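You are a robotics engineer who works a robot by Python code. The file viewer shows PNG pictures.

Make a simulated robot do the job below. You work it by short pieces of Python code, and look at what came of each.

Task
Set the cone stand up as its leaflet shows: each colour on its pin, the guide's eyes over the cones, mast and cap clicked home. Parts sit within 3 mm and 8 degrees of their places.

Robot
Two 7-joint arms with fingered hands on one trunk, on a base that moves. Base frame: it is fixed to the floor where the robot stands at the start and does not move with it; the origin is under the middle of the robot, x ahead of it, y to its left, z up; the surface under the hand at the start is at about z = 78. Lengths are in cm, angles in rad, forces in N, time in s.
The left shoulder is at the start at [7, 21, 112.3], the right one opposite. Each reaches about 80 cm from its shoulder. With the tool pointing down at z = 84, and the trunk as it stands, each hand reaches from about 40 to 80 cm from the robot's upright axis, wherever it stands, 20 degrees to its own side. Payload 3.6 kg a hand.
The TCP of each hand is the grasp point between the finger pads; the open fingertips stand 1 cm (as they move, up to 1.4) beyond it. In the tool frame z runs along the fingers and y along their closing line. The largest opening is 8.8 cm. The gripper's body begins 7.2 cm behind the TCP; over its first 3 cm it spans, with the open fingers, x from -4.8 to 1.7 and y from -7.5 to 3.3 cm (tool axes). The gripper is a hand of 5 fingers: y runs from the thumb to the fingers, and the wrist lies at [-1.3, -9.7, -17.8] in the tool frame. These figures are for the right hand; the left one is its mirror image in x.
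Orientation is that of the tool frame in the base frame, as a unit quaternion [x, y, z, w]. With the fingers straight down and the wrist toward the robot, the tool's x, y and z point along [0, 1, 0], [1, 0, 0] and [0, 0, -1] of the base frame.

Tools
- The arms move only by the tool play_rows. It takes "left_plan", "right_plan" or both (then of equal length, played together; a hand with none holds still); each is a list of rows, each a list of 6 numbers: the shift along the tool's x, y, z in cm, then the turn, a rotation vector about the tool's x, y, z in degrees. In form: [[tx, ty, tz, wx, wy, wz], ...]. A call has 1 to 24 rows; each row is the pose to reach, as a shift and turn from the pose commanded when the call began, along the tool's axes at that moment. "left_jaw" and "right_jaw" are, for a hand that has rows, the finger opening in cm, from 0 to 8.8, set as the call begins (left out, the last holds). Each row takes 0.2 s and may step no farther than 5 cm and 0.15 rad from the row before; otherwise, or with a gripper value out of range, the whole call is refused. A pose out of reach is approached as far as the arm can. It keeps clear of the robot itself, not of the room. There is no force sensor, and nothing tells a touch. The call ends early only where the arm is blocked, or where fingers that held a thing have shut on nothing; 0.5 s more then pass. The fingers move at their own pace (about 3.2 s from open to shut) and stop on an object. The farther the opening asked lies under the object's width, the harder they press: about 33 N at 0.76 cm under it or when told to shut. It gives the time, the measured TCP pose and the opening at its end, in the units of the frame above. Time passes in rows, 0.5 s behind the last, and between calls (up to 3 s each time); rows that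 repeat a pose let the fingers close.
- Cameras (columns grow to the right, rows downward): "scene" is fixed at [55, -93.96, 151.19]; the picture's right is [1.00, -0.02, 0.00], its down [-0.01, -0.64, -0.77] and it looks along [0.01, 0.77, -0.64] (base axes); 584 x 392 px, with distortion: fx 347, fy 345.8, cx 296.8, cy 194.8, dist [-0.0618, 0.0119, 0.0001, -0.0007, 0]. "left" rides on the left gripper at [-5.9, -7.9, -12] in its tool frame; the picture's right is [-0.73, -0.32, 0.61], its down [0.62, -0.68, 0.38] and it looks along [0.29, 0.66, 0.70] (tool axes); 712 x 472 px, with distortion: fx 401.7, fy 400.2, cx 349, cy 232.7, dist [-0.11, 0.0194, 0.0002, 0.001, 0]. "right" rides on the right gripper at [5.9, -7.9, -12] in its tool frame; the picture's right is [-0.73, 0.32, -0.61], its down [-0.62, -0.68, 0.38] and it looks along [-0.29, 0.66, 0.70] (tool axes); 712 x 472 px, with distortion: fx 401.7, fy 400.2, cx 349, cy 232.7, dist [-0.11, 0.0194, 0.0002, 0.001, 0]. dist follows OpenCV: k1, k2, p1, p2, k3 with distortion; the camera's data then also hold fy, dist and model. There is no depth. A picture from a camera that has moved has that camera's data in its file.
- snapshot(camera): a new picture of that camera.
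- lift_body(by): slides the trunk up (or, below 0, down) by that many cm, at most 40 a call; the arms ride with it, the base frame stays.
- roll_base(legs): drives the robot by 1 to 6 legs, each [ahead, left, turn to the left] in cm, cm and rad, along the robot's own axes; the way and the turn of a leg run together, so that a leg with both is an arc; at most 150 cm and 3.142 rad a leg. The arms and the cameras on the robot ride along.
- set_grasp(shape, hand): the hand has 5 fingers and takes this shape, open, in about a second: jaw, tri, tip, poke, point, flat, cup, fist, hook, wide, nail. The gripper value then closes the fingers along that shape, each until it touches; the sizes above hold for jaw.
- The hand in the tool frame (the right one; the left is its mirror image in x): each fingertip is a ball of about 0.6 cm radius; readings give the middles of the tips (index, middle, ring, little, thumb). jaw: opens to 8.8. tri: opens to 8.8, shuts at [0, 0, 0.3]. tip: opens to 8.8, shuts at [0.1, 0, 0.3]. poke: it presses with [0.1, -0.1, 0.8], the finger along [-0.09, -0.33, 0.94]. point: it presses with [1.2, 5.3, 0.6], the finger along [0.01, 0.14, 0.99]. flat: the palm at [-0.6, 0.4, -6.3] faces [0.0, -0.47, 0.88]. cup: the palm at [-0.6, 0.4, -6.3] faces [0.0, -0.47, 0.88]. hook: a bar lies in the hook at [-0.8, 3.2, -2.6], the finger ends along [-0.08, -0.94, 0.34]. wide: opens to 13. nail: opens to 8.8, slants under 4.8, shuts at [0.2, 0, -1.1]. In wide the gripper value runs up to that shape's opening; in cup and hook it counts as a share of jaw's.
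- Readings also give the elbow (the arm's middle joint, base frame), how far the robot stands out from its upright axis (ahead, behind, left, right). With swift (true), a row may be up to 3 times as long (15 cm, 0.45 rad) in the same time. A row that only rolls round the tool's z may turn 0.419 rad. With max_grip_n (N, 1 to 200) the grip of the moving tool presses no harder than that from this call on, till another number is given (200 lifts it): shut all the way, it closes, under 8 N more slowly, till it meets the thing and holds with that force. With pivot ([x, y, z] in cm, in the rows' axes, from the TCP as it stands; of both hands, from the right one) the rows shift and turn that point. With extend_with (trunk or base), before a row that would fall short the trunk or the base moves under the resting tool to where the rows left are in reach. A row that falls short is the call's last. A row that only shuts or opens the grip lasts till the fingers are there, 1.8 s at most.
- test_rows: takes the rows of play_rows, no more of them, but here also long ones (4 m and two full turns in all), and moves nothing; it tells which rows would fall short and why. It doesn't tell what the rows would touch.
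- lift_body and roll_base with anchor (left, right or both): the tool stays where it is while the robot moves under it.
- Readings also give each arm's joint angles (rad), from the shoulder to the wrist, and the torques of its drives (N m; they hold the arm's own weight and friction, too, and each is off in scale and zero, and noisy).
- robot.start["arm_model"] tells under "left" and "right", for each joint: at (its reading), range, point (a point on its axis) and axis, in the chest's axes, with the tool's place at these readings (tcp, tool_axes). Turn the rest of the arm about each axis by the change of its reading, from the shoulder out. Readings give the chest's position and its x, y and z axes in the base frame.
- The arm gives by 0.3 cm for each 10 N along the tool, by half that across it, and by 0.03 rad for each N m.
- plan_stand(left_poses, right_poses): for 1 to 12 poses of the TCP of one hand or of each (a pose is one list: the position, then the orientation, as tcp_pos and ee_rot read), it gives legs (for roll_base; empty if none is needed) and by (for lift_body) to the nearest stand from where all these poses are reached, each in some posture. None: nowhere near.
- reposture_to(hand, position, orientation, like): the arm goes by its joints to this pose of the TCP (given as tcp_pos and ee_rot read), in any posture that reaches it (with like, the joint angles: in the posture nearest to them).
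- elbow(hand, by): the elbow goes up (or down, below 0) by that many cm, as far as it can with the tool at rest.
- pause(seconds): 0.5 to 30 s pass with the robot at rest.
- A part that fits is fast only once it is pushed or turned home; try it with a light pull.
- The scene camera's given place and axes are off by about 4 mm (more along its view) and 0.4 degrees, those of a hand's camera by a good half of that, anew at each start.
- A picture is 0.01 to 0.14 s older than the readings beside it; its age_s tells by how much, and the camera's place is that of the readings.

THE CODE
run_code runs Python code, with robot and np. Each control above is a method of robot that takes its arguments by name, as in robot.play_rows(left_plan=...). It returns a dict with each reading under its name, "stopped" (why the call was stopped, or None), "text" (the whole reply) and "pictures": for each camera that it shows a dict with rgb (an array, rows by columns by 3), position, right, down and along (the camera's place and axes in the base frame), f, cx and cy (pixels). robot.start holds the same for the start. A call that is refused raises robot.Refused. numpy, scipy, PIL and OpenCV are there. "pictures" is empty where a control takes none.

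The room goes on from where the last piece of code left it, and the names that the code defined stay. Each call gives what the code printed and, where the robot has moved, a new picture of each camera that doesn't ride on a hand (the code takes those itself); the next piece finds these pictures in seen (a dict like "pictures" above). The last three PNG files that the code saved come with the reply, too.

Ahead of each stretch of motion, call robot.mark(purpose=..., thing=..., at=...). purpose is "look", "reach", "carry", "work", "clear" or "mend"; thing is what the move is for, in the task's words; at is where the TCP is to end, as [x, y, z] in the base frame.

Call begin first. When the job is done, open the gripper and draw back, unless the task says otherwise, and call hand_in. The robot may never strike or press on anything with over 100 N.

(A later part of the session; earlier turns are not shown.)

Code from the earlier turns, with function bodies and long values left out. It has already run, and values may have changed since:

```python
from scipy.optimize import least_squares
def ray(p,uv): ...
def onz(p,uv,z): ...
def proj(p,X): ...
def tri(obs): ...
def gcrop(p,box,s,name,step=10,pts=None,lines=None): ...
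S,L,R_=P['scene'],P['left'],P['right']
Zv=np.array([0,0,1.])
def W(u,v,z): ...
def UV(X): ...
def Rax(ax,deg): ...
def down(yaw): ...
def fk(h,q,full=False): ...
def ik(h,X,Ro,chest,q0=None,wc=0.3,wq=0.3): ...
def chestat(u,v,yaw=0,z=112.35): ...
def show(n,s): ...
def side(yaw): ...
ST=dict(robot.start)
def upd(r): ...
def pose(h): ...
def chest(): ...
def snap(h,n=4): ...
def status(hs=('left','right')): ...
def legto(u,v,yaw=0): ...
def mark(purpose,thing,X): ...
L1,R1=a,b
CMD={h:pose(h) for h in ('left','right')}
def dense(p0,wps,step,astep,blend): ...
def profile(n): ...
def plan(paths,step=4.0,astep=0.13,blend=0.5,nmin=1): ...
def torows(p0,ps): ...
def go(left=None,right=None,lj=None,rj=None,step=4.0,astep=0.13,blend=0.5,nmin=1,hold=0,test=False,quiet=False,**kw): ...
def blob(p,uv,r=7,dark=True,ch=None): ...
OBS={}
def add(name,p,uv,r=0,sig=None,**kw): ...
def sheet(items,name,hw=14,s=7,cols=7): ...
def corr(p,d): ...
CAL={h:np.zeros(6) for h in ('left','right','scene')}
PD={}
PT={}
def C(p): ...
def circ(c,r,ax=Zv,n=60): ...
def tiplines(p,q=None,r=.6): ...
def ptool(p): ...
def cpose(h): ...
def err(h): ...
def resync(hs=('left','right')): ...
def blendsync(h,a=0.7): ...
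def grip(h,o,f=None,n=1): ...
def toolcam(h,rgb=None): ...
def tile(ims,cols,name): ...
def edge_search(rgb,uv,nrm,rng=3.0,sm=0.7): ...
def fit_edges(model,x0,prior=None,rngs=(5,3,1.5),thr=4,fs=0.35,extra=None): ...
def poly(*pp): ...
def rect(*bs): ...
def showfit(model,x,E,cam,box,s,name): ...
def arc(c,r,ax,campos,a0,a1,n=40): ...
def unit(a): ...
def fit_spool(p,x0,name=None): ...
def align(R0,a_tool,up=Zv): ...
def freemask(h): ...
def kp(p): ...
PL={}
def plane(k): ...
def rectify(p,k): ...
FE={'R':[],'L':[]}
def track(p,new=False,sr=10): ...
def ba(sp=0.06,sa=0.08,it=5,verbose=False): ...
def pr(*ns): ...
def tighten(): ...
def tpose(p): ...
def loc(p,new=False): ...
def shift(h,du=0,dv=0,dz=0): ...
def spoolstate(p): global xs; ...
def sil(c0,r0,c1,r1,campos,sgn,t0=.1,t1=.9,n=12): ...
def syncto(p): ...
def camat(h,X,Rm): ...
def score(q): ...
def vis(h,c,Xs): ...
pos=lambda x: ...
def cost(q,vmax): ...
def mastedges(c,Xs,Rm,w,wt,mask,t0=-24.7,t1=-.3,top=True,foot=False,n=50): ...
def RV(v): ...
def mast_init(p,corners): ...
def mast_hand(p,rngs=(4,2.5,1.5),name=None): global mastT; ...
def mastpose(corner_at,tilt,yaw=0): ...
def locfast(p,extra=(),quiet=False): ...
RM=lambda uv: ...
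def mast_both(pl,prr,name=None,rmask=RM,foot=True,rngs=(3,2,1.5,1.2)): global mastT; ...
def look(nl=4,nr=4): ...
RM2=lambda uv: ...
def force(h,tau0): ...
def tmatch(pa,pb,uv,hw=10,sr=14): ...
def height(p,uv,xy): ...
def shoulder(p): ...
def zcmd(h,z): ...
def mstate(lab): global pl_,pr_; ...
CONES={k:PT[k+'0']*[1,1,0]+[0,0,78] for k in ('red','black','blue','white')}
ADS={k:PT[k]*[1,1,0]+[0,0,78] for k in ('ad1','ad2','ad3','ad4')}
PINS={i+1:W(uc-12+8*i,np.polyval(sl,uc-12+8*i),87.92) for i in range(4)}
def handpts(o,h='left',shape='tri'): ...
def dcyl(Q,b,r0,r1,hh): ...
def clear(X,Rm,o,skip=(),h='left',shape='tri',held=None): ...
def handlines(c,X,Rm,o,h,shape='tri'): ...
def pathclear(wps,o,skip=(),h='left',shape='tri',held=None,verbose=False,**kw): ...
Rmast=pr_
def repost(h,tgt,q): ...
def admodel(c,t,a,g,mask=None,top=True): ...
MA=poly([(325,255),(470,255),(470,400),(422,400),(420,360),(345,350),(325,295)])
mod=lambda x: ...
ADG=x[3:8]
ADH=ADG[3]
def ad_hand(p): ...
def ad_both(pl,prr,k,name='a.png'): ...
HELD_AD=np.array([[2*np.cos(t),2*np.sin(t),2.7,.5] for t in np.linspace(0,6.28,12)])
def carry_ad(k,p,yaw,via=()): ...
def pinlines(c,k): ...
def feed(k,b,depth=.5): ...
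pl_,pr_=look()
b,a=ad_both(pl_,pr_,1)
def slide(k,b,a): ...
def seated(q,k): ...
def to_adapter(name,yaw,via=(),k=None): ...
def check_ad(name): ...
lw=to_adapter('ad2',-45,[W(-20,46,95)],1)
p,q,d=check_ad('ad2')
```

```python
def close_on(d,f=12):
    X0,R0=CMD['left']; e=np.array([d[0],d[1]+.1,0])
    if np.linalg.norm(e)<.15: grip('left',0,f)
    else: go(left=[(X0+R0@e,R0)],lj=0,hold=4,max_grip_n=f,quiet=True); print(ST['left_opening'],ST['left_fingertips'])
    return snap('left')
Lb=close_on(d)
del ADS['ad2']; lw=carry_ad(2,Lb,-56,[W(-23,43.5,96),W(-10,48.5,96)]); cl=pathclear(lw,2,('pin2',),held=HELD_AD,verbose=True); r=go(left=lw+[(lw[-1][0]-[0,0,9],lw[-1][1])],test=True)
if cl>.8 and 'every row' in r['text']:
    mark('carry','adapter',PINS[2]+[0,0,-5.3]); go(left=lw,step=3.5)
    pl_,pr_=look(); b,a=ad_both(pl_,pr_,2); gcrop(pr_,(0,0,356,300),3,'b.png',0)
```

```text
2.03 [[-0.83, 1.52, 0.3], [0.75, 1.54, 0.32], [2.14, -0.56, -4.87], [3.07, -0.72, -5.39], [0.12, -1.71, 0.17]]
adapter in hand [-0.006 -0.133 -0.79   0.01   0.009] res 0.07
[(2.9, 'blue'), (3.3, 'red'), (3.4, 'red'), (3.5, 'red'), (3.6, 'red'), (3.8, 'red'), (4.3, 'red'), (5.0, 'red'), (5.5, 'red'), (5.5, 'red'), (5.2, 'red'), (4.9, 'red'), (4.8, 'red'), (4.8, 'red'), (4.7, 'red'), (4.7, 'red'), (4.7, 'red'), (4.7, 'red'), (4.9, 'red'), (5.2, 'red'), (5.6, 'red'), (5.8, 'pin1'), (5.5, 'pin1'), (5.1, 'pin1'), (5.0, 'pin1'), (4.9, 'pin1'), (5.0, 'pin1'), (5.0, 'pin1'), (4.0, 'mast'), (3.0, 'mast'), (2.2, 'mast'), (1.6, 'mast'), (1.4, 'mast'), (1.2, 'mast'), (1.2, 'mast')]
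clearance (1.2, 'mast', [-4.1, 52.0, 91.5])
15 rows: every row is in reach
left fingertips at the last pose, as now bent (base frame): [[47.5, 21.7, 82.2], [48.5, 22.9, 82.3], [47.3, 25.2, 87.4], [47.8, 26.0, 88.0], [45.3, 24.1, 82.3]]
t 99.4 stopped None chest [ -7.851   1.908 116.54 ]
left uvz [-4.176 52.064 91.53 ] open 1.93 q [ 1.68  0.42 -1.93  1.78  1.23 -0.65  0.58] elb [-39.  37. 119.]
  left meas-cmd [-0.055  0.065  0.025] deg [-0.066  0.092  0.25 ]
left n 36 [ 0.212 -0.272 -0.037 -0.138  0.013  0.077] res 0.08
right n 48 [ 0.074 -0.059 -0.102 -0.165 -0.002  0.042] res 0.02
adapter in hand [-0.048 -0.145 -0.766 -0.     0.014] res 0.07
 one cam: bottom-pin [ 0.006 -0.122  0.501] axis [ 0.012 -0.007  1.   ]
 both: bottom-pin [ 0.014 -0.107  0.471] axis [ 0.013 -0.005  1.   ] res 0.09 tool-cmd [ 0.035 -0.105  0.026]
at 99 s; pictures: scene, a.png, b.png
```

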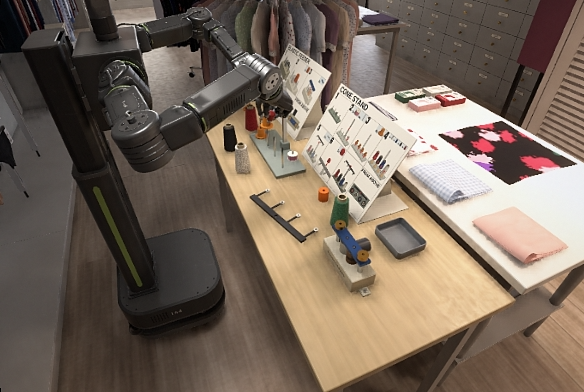

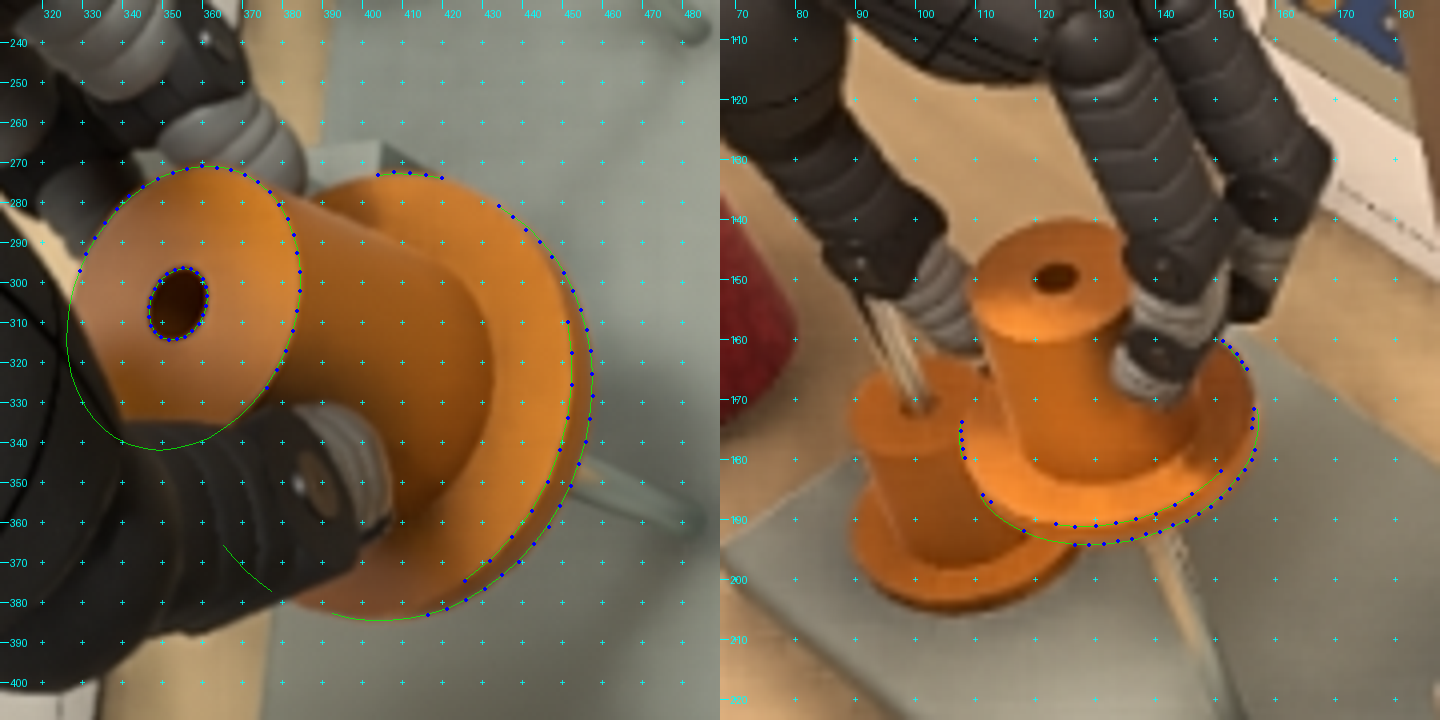

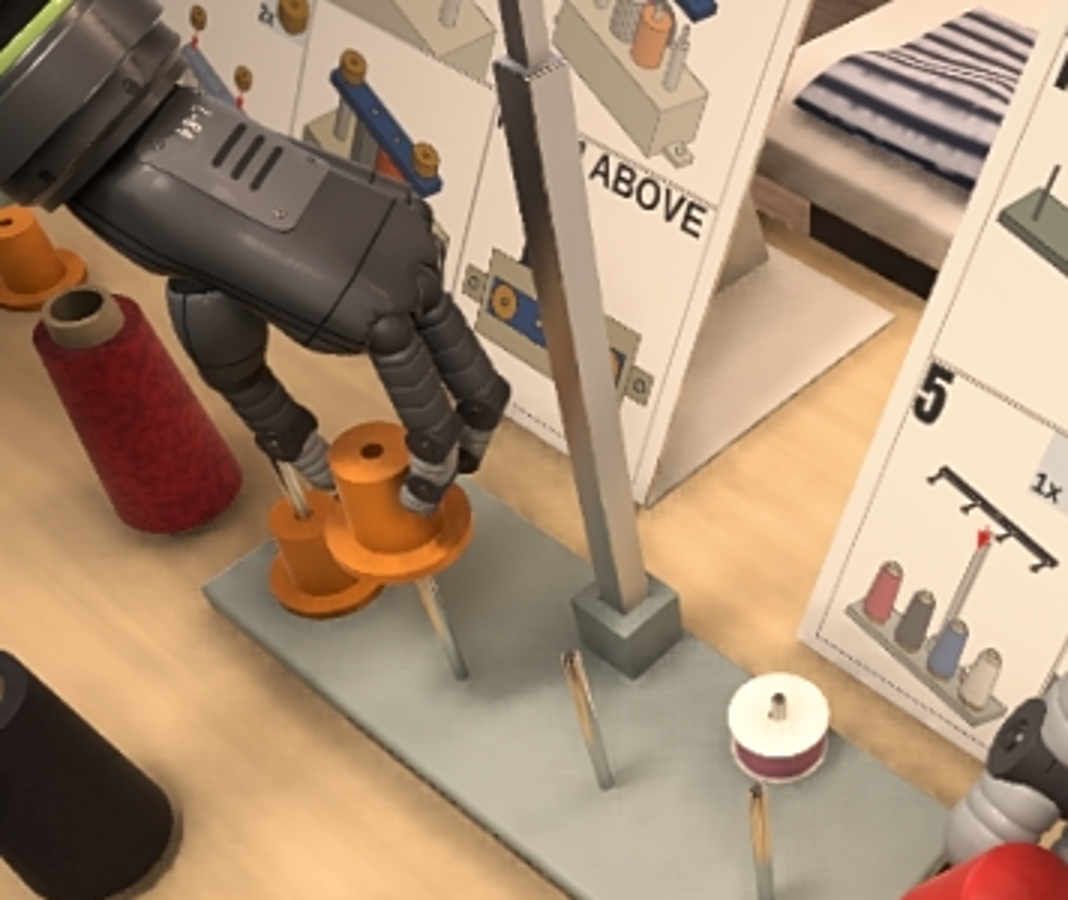

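```python
def insert(k,b):
    feed(k,b,.55)
    p,q=look(); b,a=ad_both(p,q,k)
    if (b-PINS[k])[2]<-.3 and a[2]>.998:
        p,q=slide(k,b,a); tile([gcrop(p,(280,210,490,420),3.4,None),seated(q,k)],2,'b.png'); return True
    return False
print(insert(2,b))
```

```text
left n 41 [-0.027 -0.192 -0.225 -0.08   0.068 -0.02 ] res 0.10
right n 49 [ 0.077 -0.061 -0.101 -0.167 -0.006  0.038] res 0.02
adapter in hand [ 0.016 -0.192 -0.771  0.012  0.001] res 0.07
 one cam: bottom-pin [-0.085 -0.043 -0.392] axis [-0.004 -0.001  1.   ]
 both: bottom-pin [-0.062 -0.006 -0.483] axis [-0.003  0.006  1.   ] res 0.20 tool-cmd [-0.03  -0.14   0.148]
left n 26 [ -3.475 -12.665 -10.918 -20.695   9.051  -8.427] res 2.47
right n 49 [ 0.071 -0.06  -0.103 -0.164 -0.004  0.033] res 0.02
stopped None tool-cmd [ 1.972 -8.96  12.428]
adapter 2 off its seat by [0.014 0.037 0.023] res 0.08
True
at 102 s; pictures: scene, a.png, b.png
```

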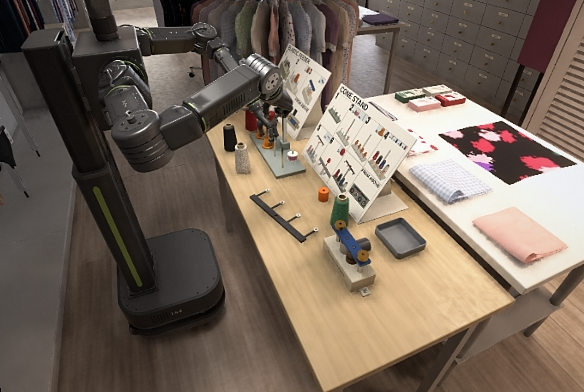

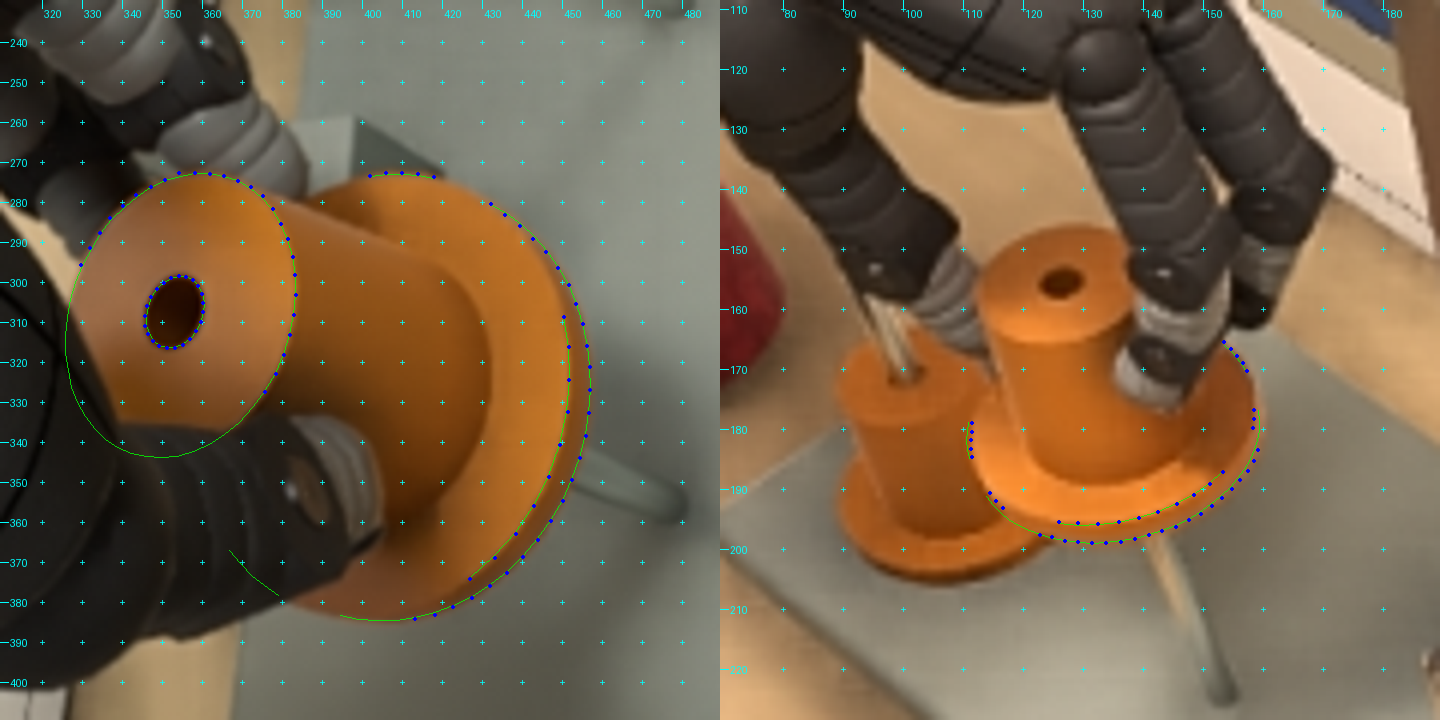

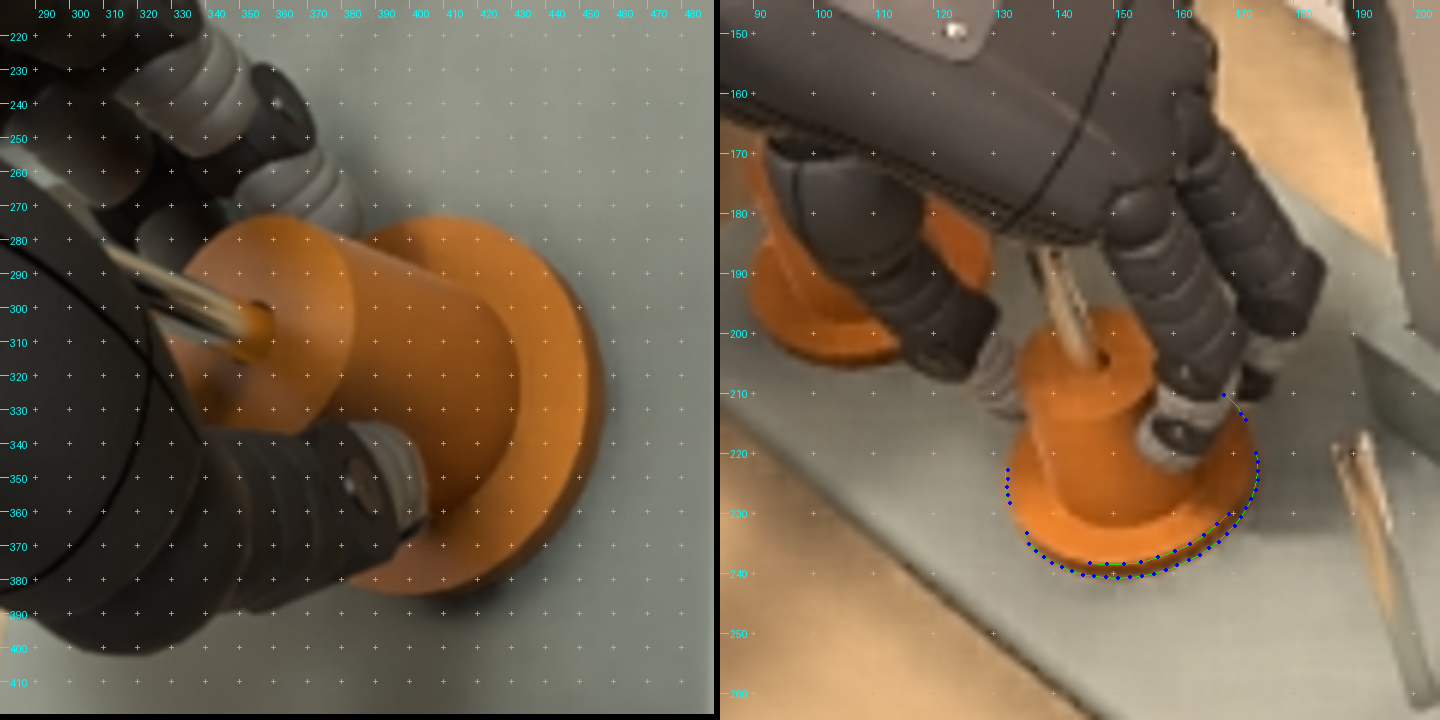

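```python
MAP={}
for k in 'RL':
    ns=[n for n,_,_ in FE[k] if n in PT]; q=np.array([UV(PT[n]) for n in ns])
    s=least_squares(lambda x:x[0]+x[1]*(q[:,2]-78)+x[2]*q[:,0]-q[:,1],PL[k],loss='cauchy',f_scale=.02); print(k,len(q),s.x,np.median(np.abs(s.fun)),(np.abs(s.fun)>.1).sum())
    nrm=W(s.x[2],-1,s.x[1]); o=W(0,s.x[0],78)
    for n,_,_ in FE[k]:
        Xs_=[]
        for p,uv,_ in OBS[n].values():
            a_,d_=ray(C(p),uv); Xs_.append(a_+d_*((o-a_)@nrm)/(d_@nrm))
        Xs_=np.array(Xs_); med=np.median(Xs_,0)
        if np.linalg.norm(Xs_[0]-med)<.05: MAP[n]=med
print(len(MAP))
def locfast(p,extra=(),quiet=False):
    track(p); X=[];uv=[]
    for n in OBS:
        o=OBS[n].pop(p['id'],None)
        if o is not None and n in MAP: X.append(MAP[n]); uv.append(o[1])
    for a,b in extra: X.append(a); uv.append(b)
    if not X: print('no features'); return p
    X=np.array(X); uv=np.array(uv); d=np.zeros(6); w=np.ones(len(X))
    for sc in (2,.6,.25,.25):
        e=np.linalg.norm(proj(corr(p,CAL[p['h']]+d),X)-uv,axis=1); w=1/np.sqrt(1+(e/sc)**2)
        d=least_squares(lambda d:np.r_[((proj(corr(p,CAL[p['h']]+d),X)-uv)*w[:,None]/.12).ravel(),d/np.array([.09]*3+[.08]*3)],d).x
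    PD[p['id']]=d
    if not quiet: print(p['h'],'n',len(X),d,'res %.2f'%np.median(e))
    return p
p,q=look(); print('tool-cmd',UV(tpose(p)[0]-CMD['left'][0]))
print(UV(tri([(C(L1),OBS['ad3'][2][1]),(C(Rmast),blob(Rmast,(3,74.5),4))])[0]))
lw=to_adapter('ad3',-45,[W(-10,50.5,95),W(-34,54,95)],2)
```

```text
R 106 [62.228  0.576  0.005] 0.0075017723842236705 2
L 35 [63.596  0.575  0.005] 0.01081665480270999 5
194
left n 26 [ 0.095  0.016 -0.024 -0.093 -0.063 -0.069] res 0.08
right n 63 [ 0.054 -0.037 -0.1   -0.137  0.018  0.024] res 0.04
tool-cmd [-0.014 -0.077  0.087]
[-41.964  54.942  81.63 ]
[(0.8, 'mast'), (0.8, 'mast'), (0.8, 'mast'), (0.8, 'mast'), (0.8, 'mast'), (1.1, 'mast'), (1.7, 'mast'), (2.9, 'mast'), (4.4, 'mast'), (5.7, 'mast'), (6.3, 'pin1'), (6.1, 'pin1'), (6.1, 'red'), (5.3, 'red'), (5.1, 'red'), (5.0, 'red'), (5.1, 'red'), (5.2, 'red'), (5.3, 'red'), (5.8, 'red'), (6.6, 'red'), (7.6, 'red'), (8.8, 'red'), (9.2, 'blue'), (9.1, 'blue'), (9.1, 'blue'), (9.3, 'blue'), (9.6, 'blue'), (9.6, 'blue'), (8.4, 'ad4'), (7.3, 'ad4'), (6.4, 'ad4'), (5.7, 'ad4'), (4.4, 'blue'), (4.0, 'blue')]
clearance (0.8, 'mast', [-4.2, 52.1, 89.8])
17 rows: every row is in reach
left fingertips at the last pose, as now bent (base frame): [[36.4, 58.0, 80.7], [37.2, 59.3, 80.7], [35.9, 61.3, 86.5], [36.2, 62.3, 86.9], [33.9, 59.9, 80.7]]
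at 102 s; pictures: scene
```

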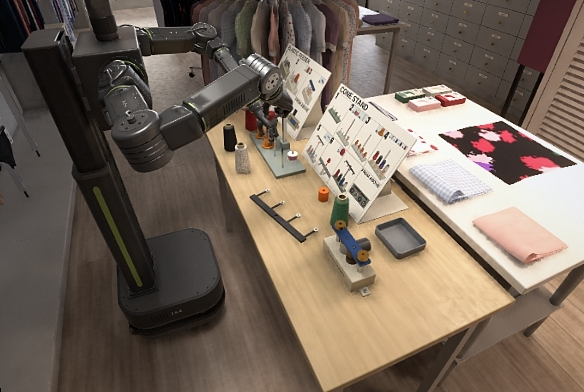

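```python
ADS['ad3']=W(-41.83,54.87,78)
lw=to_adapter('ad3',-40,[W(-10,50.5,95),W(-34,54,95)],2)
mark('clear','adapter',lw[0][0]); grip('left',3.7)
mark('reach','adapter',lw[-1][0]); go(left=lw,lj=4.2,step=3.8)
p,q,d=check_ad('ad3')
tile([gcrop(p,(280,210,490,420),3.4,None),seated(q,2)],2,'a.png'); print(shoulder(q))
```

```text
[(0.8, 'mast'), (0.8, 'mast'), (0.8, 'mast'), (0.8, 'mast'), (0.8, 'mast'), (1.0, 'mast'), (1.6, 'mast'), (2.7, 'mast'), (3.8, 'mast'), (4.9, 'mast'), (6.2, 'mast'), (6.2, 'pin1'), (6.1, 'pin1'), (5.8, 'red'), (5.2, 'red'), (5.0, 'red'), (5.0, 'red'), (5.1, 'red'), (5.3, 'red'), (5.7, 'red'), (6.4, 'red'), (7.4, 'red'), (8.6, 'red'), (9.2, 'blue'), (9.0, 'blue'), (8.9, 'blue'), (9.1, 'blue'), (9.3, 'blue'), (9.4, 'blue'), (8.5, 'ad4'), (7.3, 'ad4'), (6.4, 'ad4'), (5.5, 'blue'), (3.9, 'blue'), (3.5, 'blue')]
clearance (0.8, 'mast', [-4.2, 52.1, 89.9])
18 rows: every row is in reach
left fingertips at the last pose, as now bent (base frame): [[36.5, 58.1, 80.7], [37.2, 59.4, 80.7], [35.7, 61.4, 86.5], [35.9, 62.4, 86.9], [33.8, 59.8, 80.7]]
left t 104.3 open 3.63 [[-0.7, 2.37, 0.34], [0.73, 2.42, 0.45], [2.08, -0.63, -4.79], [2.96, -0.72, -5.33], [-0.02, -2.48, 0.29]] None
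t 109.4 stopped None chest [ -7.936   1.91  116.37 ]
left uvz [-41.884  54.886  80.97 ] open 4.01 q [ 1.48  1.13 -2.03  1.5   2.02 -0.45 -0.67] elb [-56.  24. 114.]
  left meas-cmd [-0.054  0.016  0.   ] deg [-0.139  0.083 -0.252]
no features
right n 63 [-0.007  0.094  0.079 -0.019 -0.016  0.094] res 0.04
adapter in tool [-0.09  -0.022 -0.868] res 0.07 tool-cmd [-0.121  0.117 -0.032]
adapter 2 off its seat by [ 0.018  0.046 -0.016] res 0.08
(np.float64(104.614), 0.99)
at 109 s; pictures: scene, a.png
```

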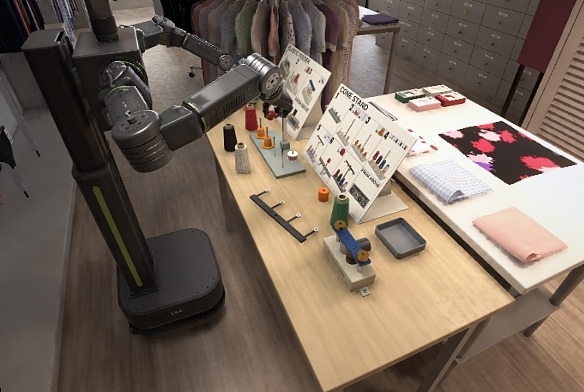

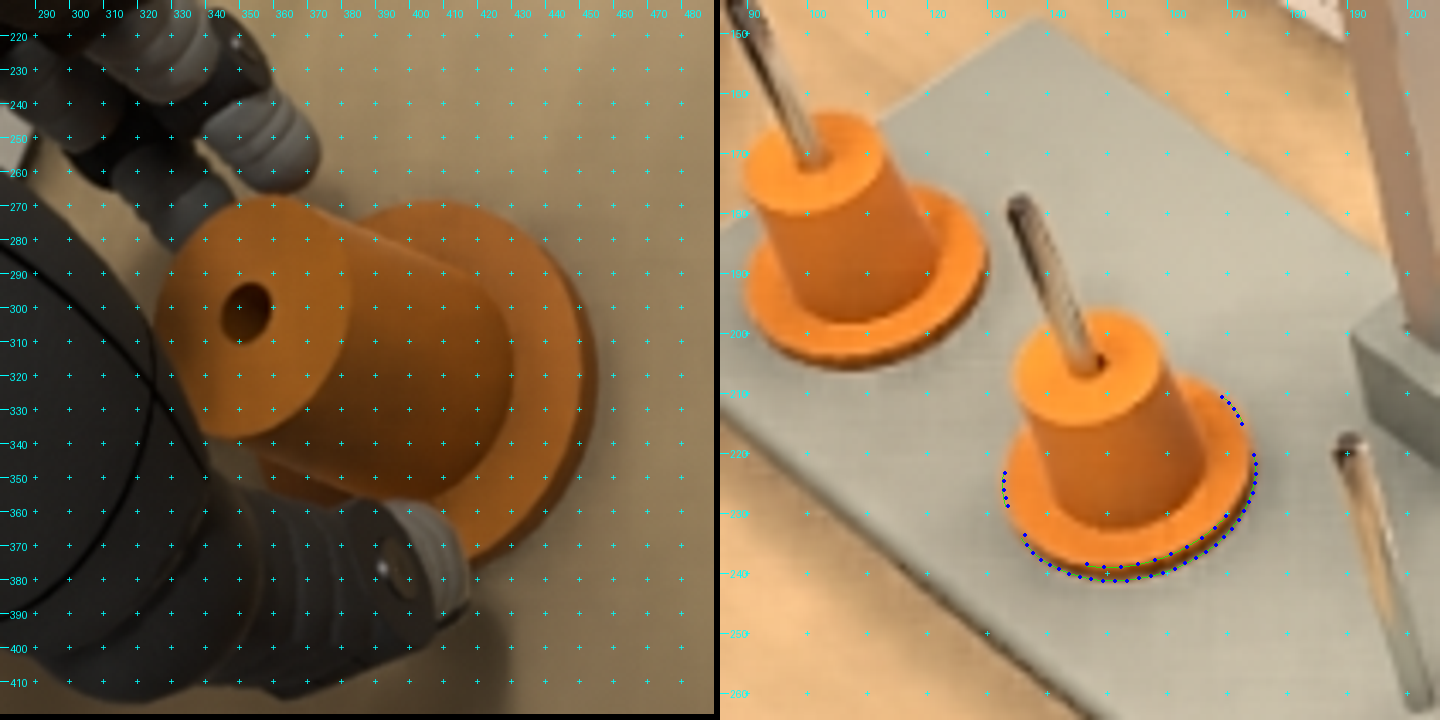

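```python
Lb=close_on(d)
del ADS['ad3']; lw=carry_ad(3,Lb,-52,[W(-35,53,96),W(-6,47,96),W(3.5,48,96)]); cl=pathclear(lw,2,('pin3',),held=HELD_AD,verbose=True,step=3.8); r=go(left=lw+[(lw[-1][0]-[0,0,9],lw[-1][1])],test=True)
if cl>.8 and 'every row' in r['text']:
    mark('carry','adapter',PINS[3]+[0,0,-5.3]); go(left=lw,step=3.8)
    pl_,pr_=look(); b,a=ad_both(pl_,pr_,3); gcrop(pr_,(0,0,356,300),3,'b.png',0)
```

```text
left t 111.2 open 2.01 [[-0.8, 1.54, 0.3], [0.81, 1.57, 0.29], [2.13, -0.58, -5.1], [3.06, -0.67, -5.68], [0.01, -1.68, 0.2]] None
adapter in hand [-0.079 -0.079 -0.904 -0.012  0.014] res 0.10
[(3.5, 'blue'), (5.2, 'blue'), (6.5, 'ad4'), (6.9, 'ad4'), (7.7, 'ad4'), (8.8, 'ad4'), (8.7, 'blue'), (8.3, 'blue'), (8.0, 'blue'), (8.0, 'blue'), (8.3, 'blue'), (7.2, 'red'), (5.7, 'red'), (4.5, 'red'), (3.9, 'red'), (3.8, 'red'), (3.8, 'red'), (3.8, 'red'), (3.8, 'red'), (4.2, 'red'), (5.1, 'pin1'), (5.0, 'pin1'), (5.1, 'pin1'), (5.6, 'pin1'), (5.7, 'pin2'), (5.4, 'pin2'), (4.7, 'mast'), (3.8, 'mast'), (3.4, 'mast'), (3.3, 'mast'), (2.8, 'mast'), (1.9, 'mast'), (1.3, 'mast'), (1.1, 'mast'), (1.1, 'mast')]
clearance (1.1, 'mast', [3.8, 52.0, 91.9])
21 rows: every row is in reach
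left fingertips at the last pose, as now bent (base frame): [[50.7, 14.3, 82.1], [51.5, 15.7, 82.1], [50.2, 18.0, 87.5], [50.6, 18.9, 88.1], [48.2, 16.7, 82.2]]
t 116.4 stopped None chest [ -7.769   1.951 116.63 ]
left uvz [ 3.702 52.007 91.47 ] open 2.0 q [ 1.66  0.18 -1.92  1.61  1.19 -0.69  0.77] elb [-32.  39. 119.]
  left meas-cmd [-0.099 -0.044  0.08 ] deg [-0.226  0.323 -0.113]
left n 45 [ 0.061 -0.124 -0.118 -0.026 -0.095  0.036] res 0.07
right n 49 [ 0.08  -0.179 -0.103  0.005  0.073  0.033] res 0.04
adapter in hand [-0.014 -0.143 -0.887  0.011 -0.005] res 0.07
 one cam: bottom-pin [ 0.013 -0.027  0.495] axis [-0.026  0.007  1.   ]
 both: bottom-pin [ 0.027 -0.007  0.458] axis [-0.027  0.009  1.   ] res 0.16 tool-cmd [ 0.003 -0.012  0.012]
at 116 s; pictures: scene, a.png, b.png
```

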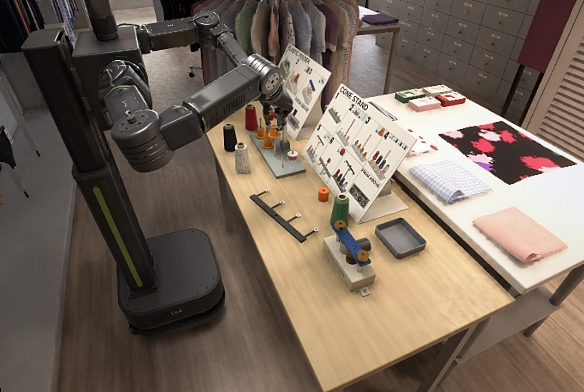

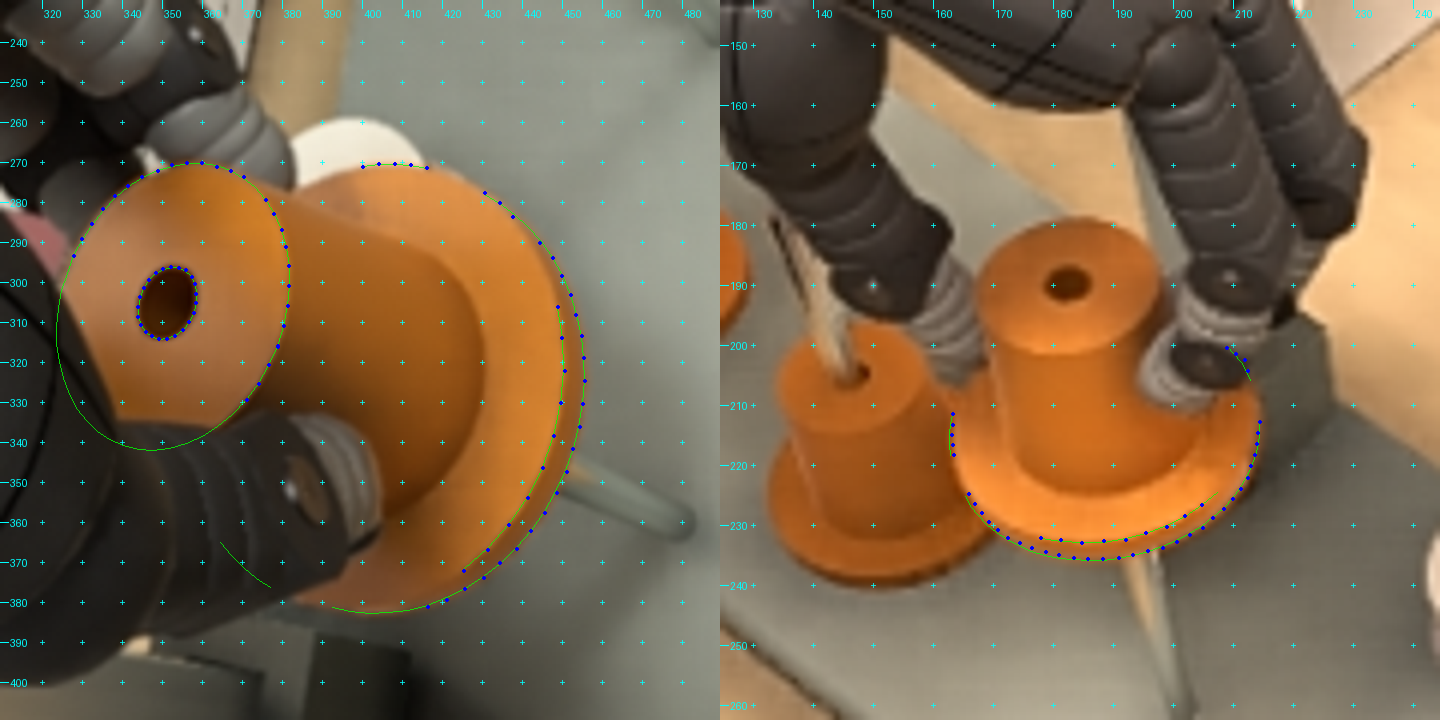

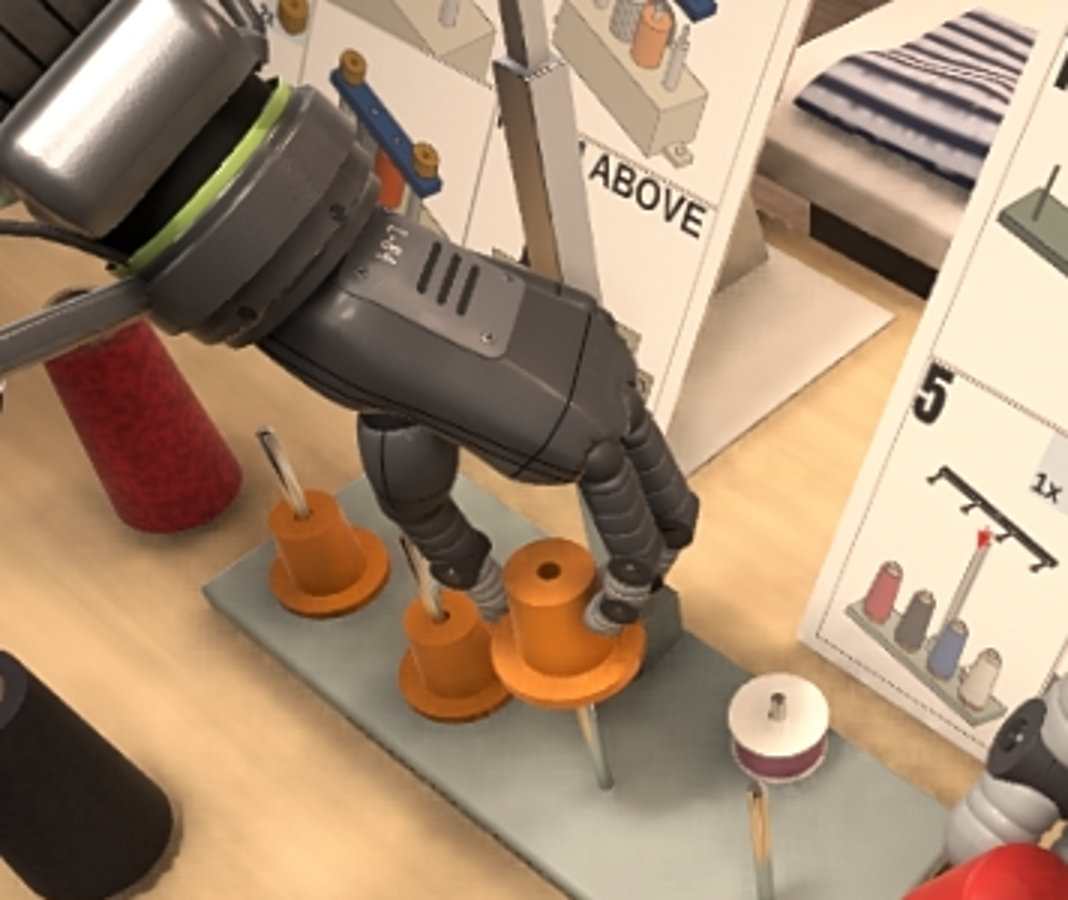

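```python
def feed(k,b,a,depth=.5):
    X0,R0=CMD['left']; dR=align(np.eye(3),a); X1=b+dR@(X0-b); R1=dR@R0; d=PINS[k]-b
    go(left=[(X1+np.r_[d[:2],min(d[2]+.2,0)],R1),(X1+d-[0,0,depth],R1)],step=.35,blend=.2,quiet=True)
def insert(k,b,a):
    feed(k,b,a,.55)
    p,q=look(); b,a=ad_both(p,q,k)
    if (b-PINS[k])[2]<-.3 and a[2]>.998:
        p,q=slide(k,b,a); tile([gcrop(p,(280,210,490,420),3.4,None),seated(q,k)],2,'b.png'); return True
    return False
print(insert(3,b,a))
```

```text
left n 44 [ 0.126 -0.16  -0.155 -0.102 -0.038  0.072] res 0.09
right n 53 [ 0.074 -0.186 -0.106  0.006  0.07   0.024] res 0.04
adapter in hand [-0.016 -0.145 -0.889  0.011 -0.006] res 0.08
 one cam: bottom-pin [-0.064 -0.045 -0.423] axis [-0.    -0.001  1.   ]
 both: bottom-pin [-0.057 -0.03  -0.443] axis [-0.001 -0.001  1.   ] res 0.11 tool-cmd [-0.052 -0.031  0.099]
left n 20 [-0.031 -0.024 -0.03  -0.054 -0.073 -0.043] res 0.07
right n 65 [ 0.09  -0.177 -0.092  0.001  0.066  0.031] res 0.04
stopped None tool-cmd [-0.115 -0.07   0.093]
adapter 3 off its seat by [-0.008 -0.013  0.081] res 0.10
True
at 119 s; pictures: scene, a.png, b.png
```

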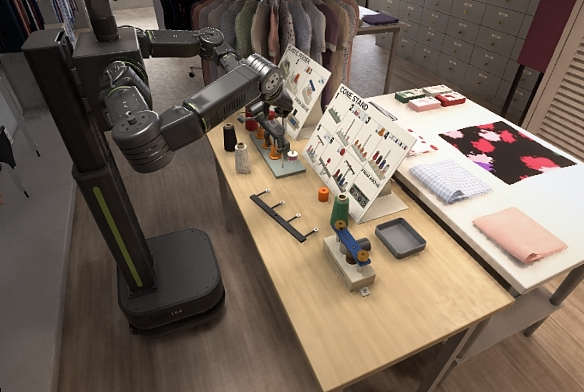

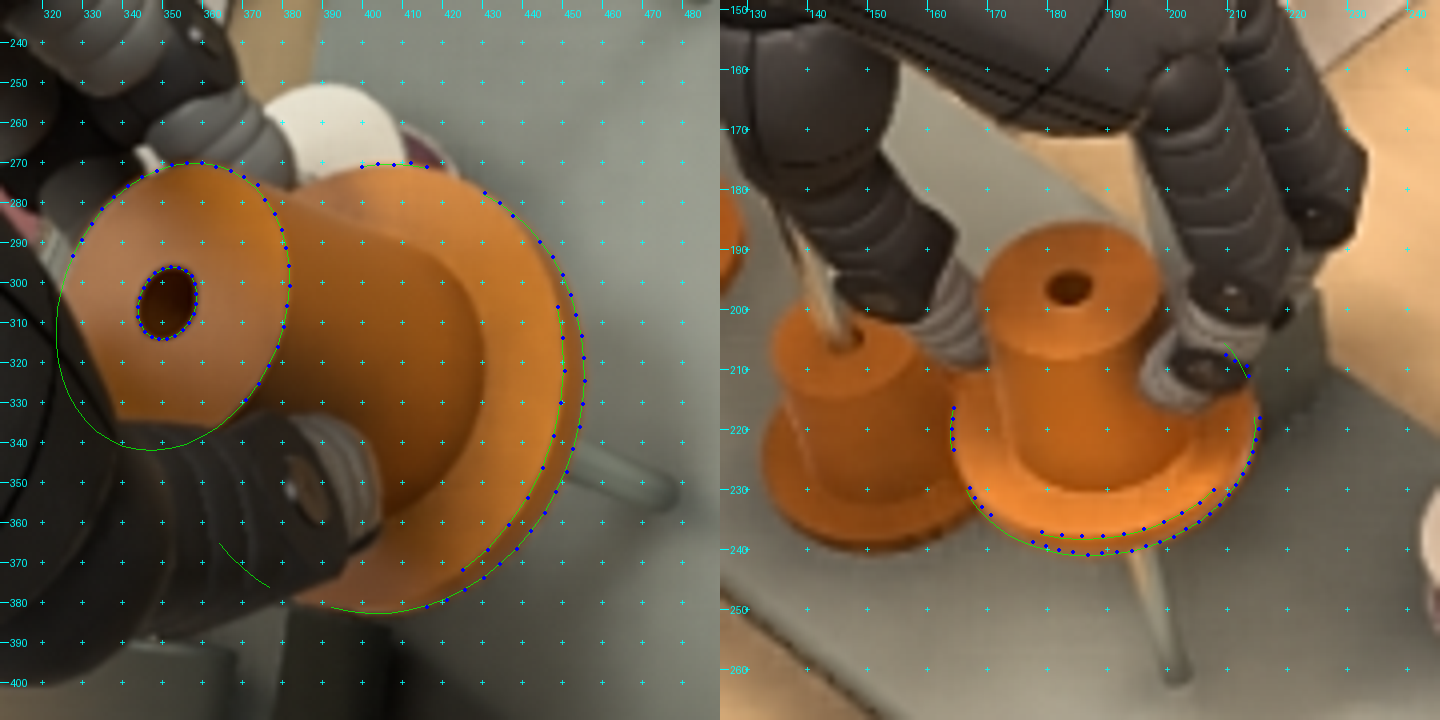

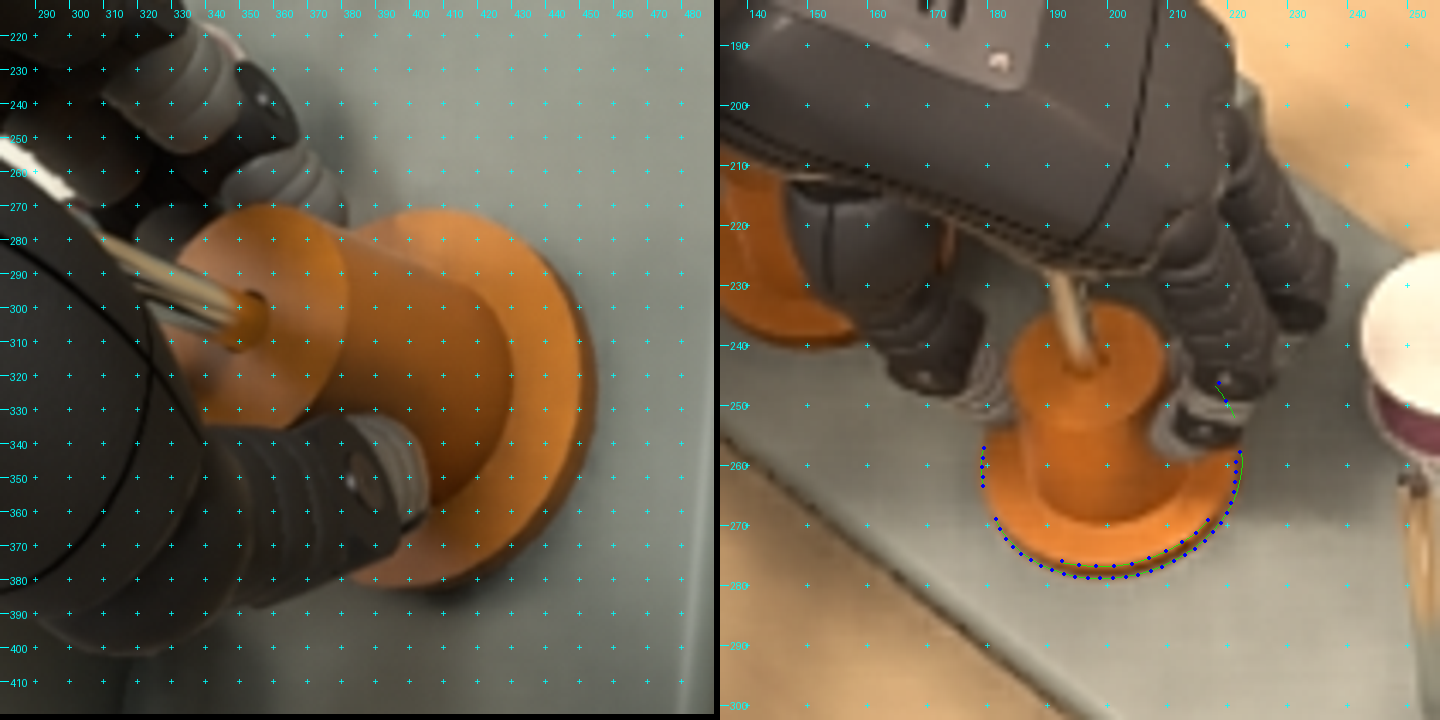

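```python
X0,R0=CMD['left']; g=ADS['ad4']+[0,0,2.97]
lw=[(np.r_[X0[:2],92.5],R0),(W(2.5,48,95),down(-48)),(W(-38,45,95),down(-30)),(np.r_[g[:2],91.5],down(-28))]
cl=pathclear(lw,4.2,('pin3',),verbose=True); r=go(left=lw+[(g,down(-28))],test=True)
assert cl>.7 and 'every row' in r['text']
mark('clear','adapter',lw[0][0]); grip('left',3.7)
mark('reach','adapter',g); go(left=lw,lj=4.2,step=4)
p,q=look(); seated(q,3); print(shoulder(q)); gcrop(p,(0,0,712,472),2,'a.png',50); Lad4=p
```

```text
[(1.3, 'mast'), (1.3, 'mast'), (1.3, 'mast'), (1.3, 'mast'), (1.4, 'mast'), (1.5, 'mast'), (1.9, 'mast'), (2.4, 'mast'), (2.9, 'mast'), (3.3, 'mast'), (4.0, 'mast'), (4.7, 'mast'), (5.3, 'mast'), (6.4, 'mast'), (6.8, 'black'), (6.7, 'pin1'), (6.4, 'pin1'), (6.7, 'pin1'), (6.9, 'red'), (5.9, 'red'), (5.2, 'red'), (5.1, 'red'), (5.1, 'red'), (5.4, 'red'), (6.1, 'red'), (6.6, 'blue'), (5.6, 'blue'), (5.1, 'blue'), (5.0, 'blue'), (4.7, 'blue'), (4.3, 'blue'), (4.4, 'blue'), (4.9, 'blue'), (5.6, 'blue'), (5.8, 'blue')]
clearance (1.3, 'mast', [3.9, 52.1, 82.5])
21 rows: every row is in reach
left fingertips at the last pose, as now bent (base frame): [[26.7, 58.5, 80.7], [26.8, 59.8, 80.7], [25.0, 61.4, 86.5], [25.0, 62.4, 86.9], [23.5, 59.5, 80.8]]
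left t 121.1 open 3.58 [[-0.69, 2.44, 0.33], [0.76, 2.41, 0.4], [2.11, -0.63, -4.74], [3.11, -0.63, -5.3], [0.06, -2.5, 0.33]] None
t 126.0 stopped None chest [ -7.992   1.878 116.66 ]
left uvz [-45.823  45.26   91.59 ] open 3.99 q [ 1.91  1.63 -2.13  2.01  1.54 -0.74 -0.14] elb [-60.  10. 115.]
  left meas-cmd [-0.152 -0.059  0.09 ] deg [-0.402  0.097 -0.186]
left n 6 [ 0.033 -0.04  -0.048  0.021  0.     0.038] res 0.07
right n 67 [ 0.038 -0.012 -0.001 -0.008  0.099  0.01 ] res 0.04
adapter 3 off its seat by [ 0.005  0.012 -0.009] res 0.11
(np.float64(104.631), 0.99)
at 126 s; pictures: scene, a.png
```

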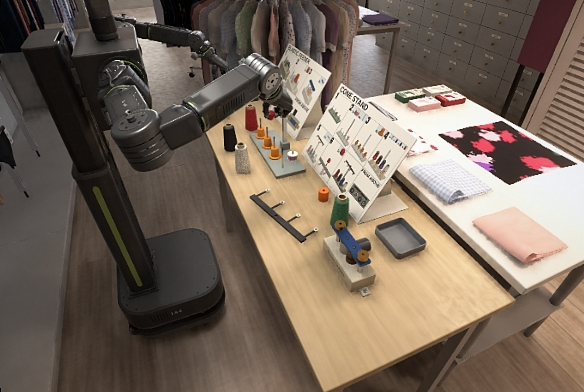

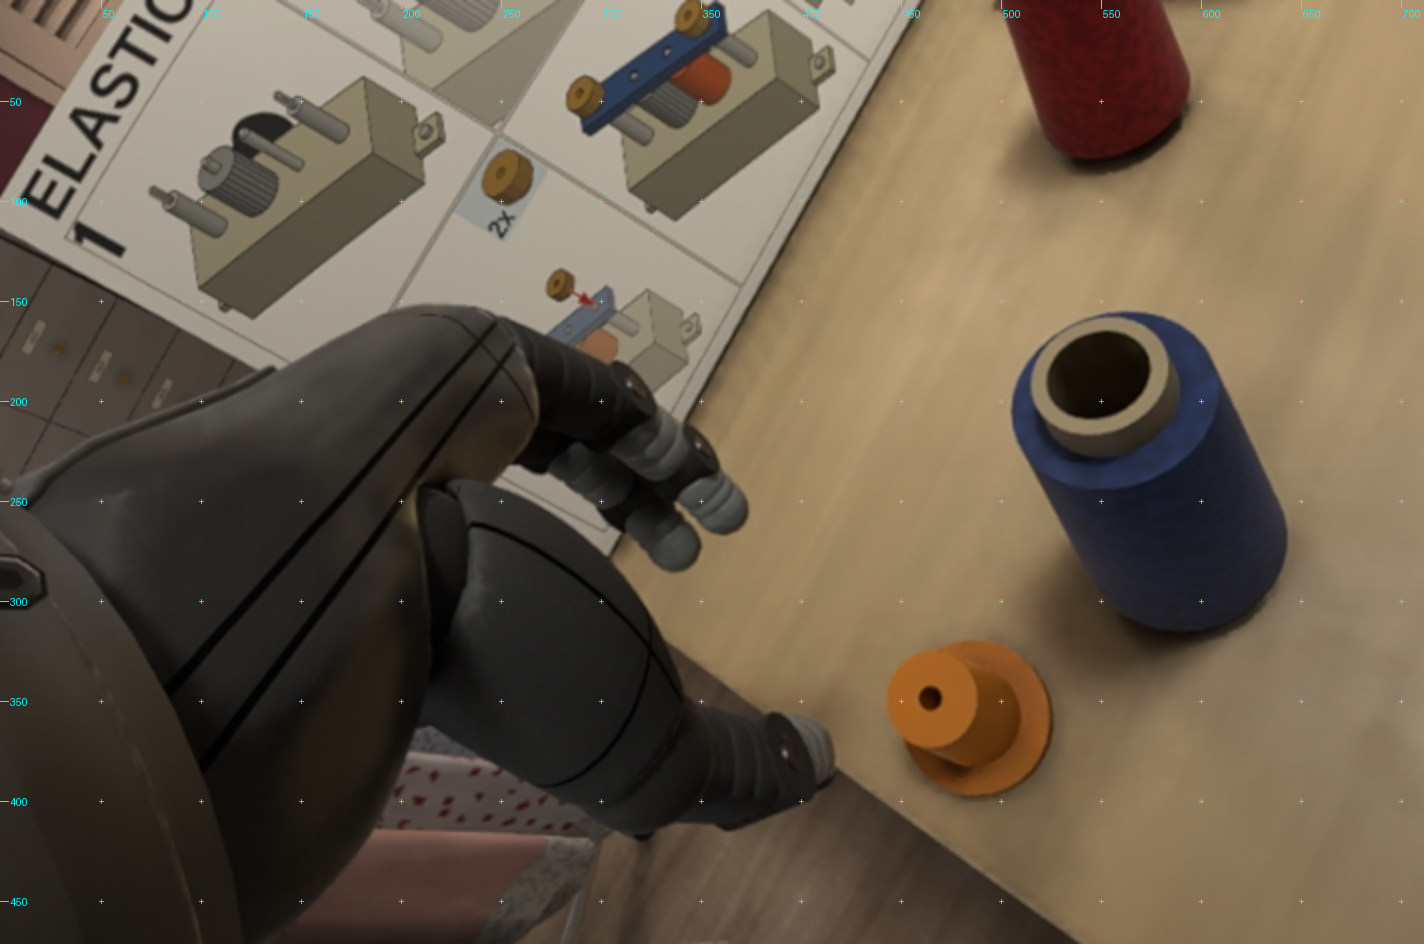

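```python
t=onz(C(p),blob(p,(465,349),9),81.79); print(UV(t)); ADS['ad4']=t*[1,1,0]+[0,0,78]
tb=tri([(C(p),blob(p,(549,187),34)),(C(L1),OBS['blue0'][2][1]),(C(S),OBS['blue0'][-1][1])]); print(UV(tb[0]),tb[1]); CONES['blue']=tb[0]*[1,1,0]+[0,0,78]
g=ADS['ad4']+[0,0,2.97]+W(.08,0,0); lw=[(g+[0,0,5],down(-28)),(g,down(-28))]
cl=pathclear(lw,4.2,('ad4',)); r=go(left=lw+[(g+[0,0,13],down(-28)),(W(-36,46,96),down(-35)),(W(8,47,96),down(-40)),(PINS[4]+[0,0,4],down(-40)),(PINS[4]+[0,0,-5],down(-40))],test=True)
if cl>1:
    go(left=lw,step=3,quiet=True); p,q,d=check_ad('ad4'); status(('left',))
```

```text
[-45.679  45.206  81.79 ]
[-38.128  42.029  89.003] [array([0.1, 0. ]), array([-0.2, -0.3]), array([-0.2,  0.2])]
clearance (4.1, 'blue', [-45.6, 45.2, 81.0])
26 rows: every row is in reach
left fingertips at the last pose, as now bent (base frame): [[54.8, 6.9, 82.7], [55.4, 8.2, 82.6], [52.7, 10.6, 87.7], [52.9, 11.6, 88.2], [50.0, 9.3, 82.7]]
no features
right n 67 [ 0.034 -0.015  0.011 -0.018  0.103  0.006] res 0.05
adapter in tool [ 0.072 -0.013 -0.809] res 0.07 tool-cmd [-0.011 -0.075 -0.049]
t 127.6 stopped None chest [ -7.998   1.891 116.66 ]
left uvz [-45.676  45.116  80.91 ] open 3.99 q [ 1.66  1.47 -2.26  1.86  1.46 -0.35 -0.1 ] elb [-59.  14. 115.]
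at 128 s; pictures: scene
```

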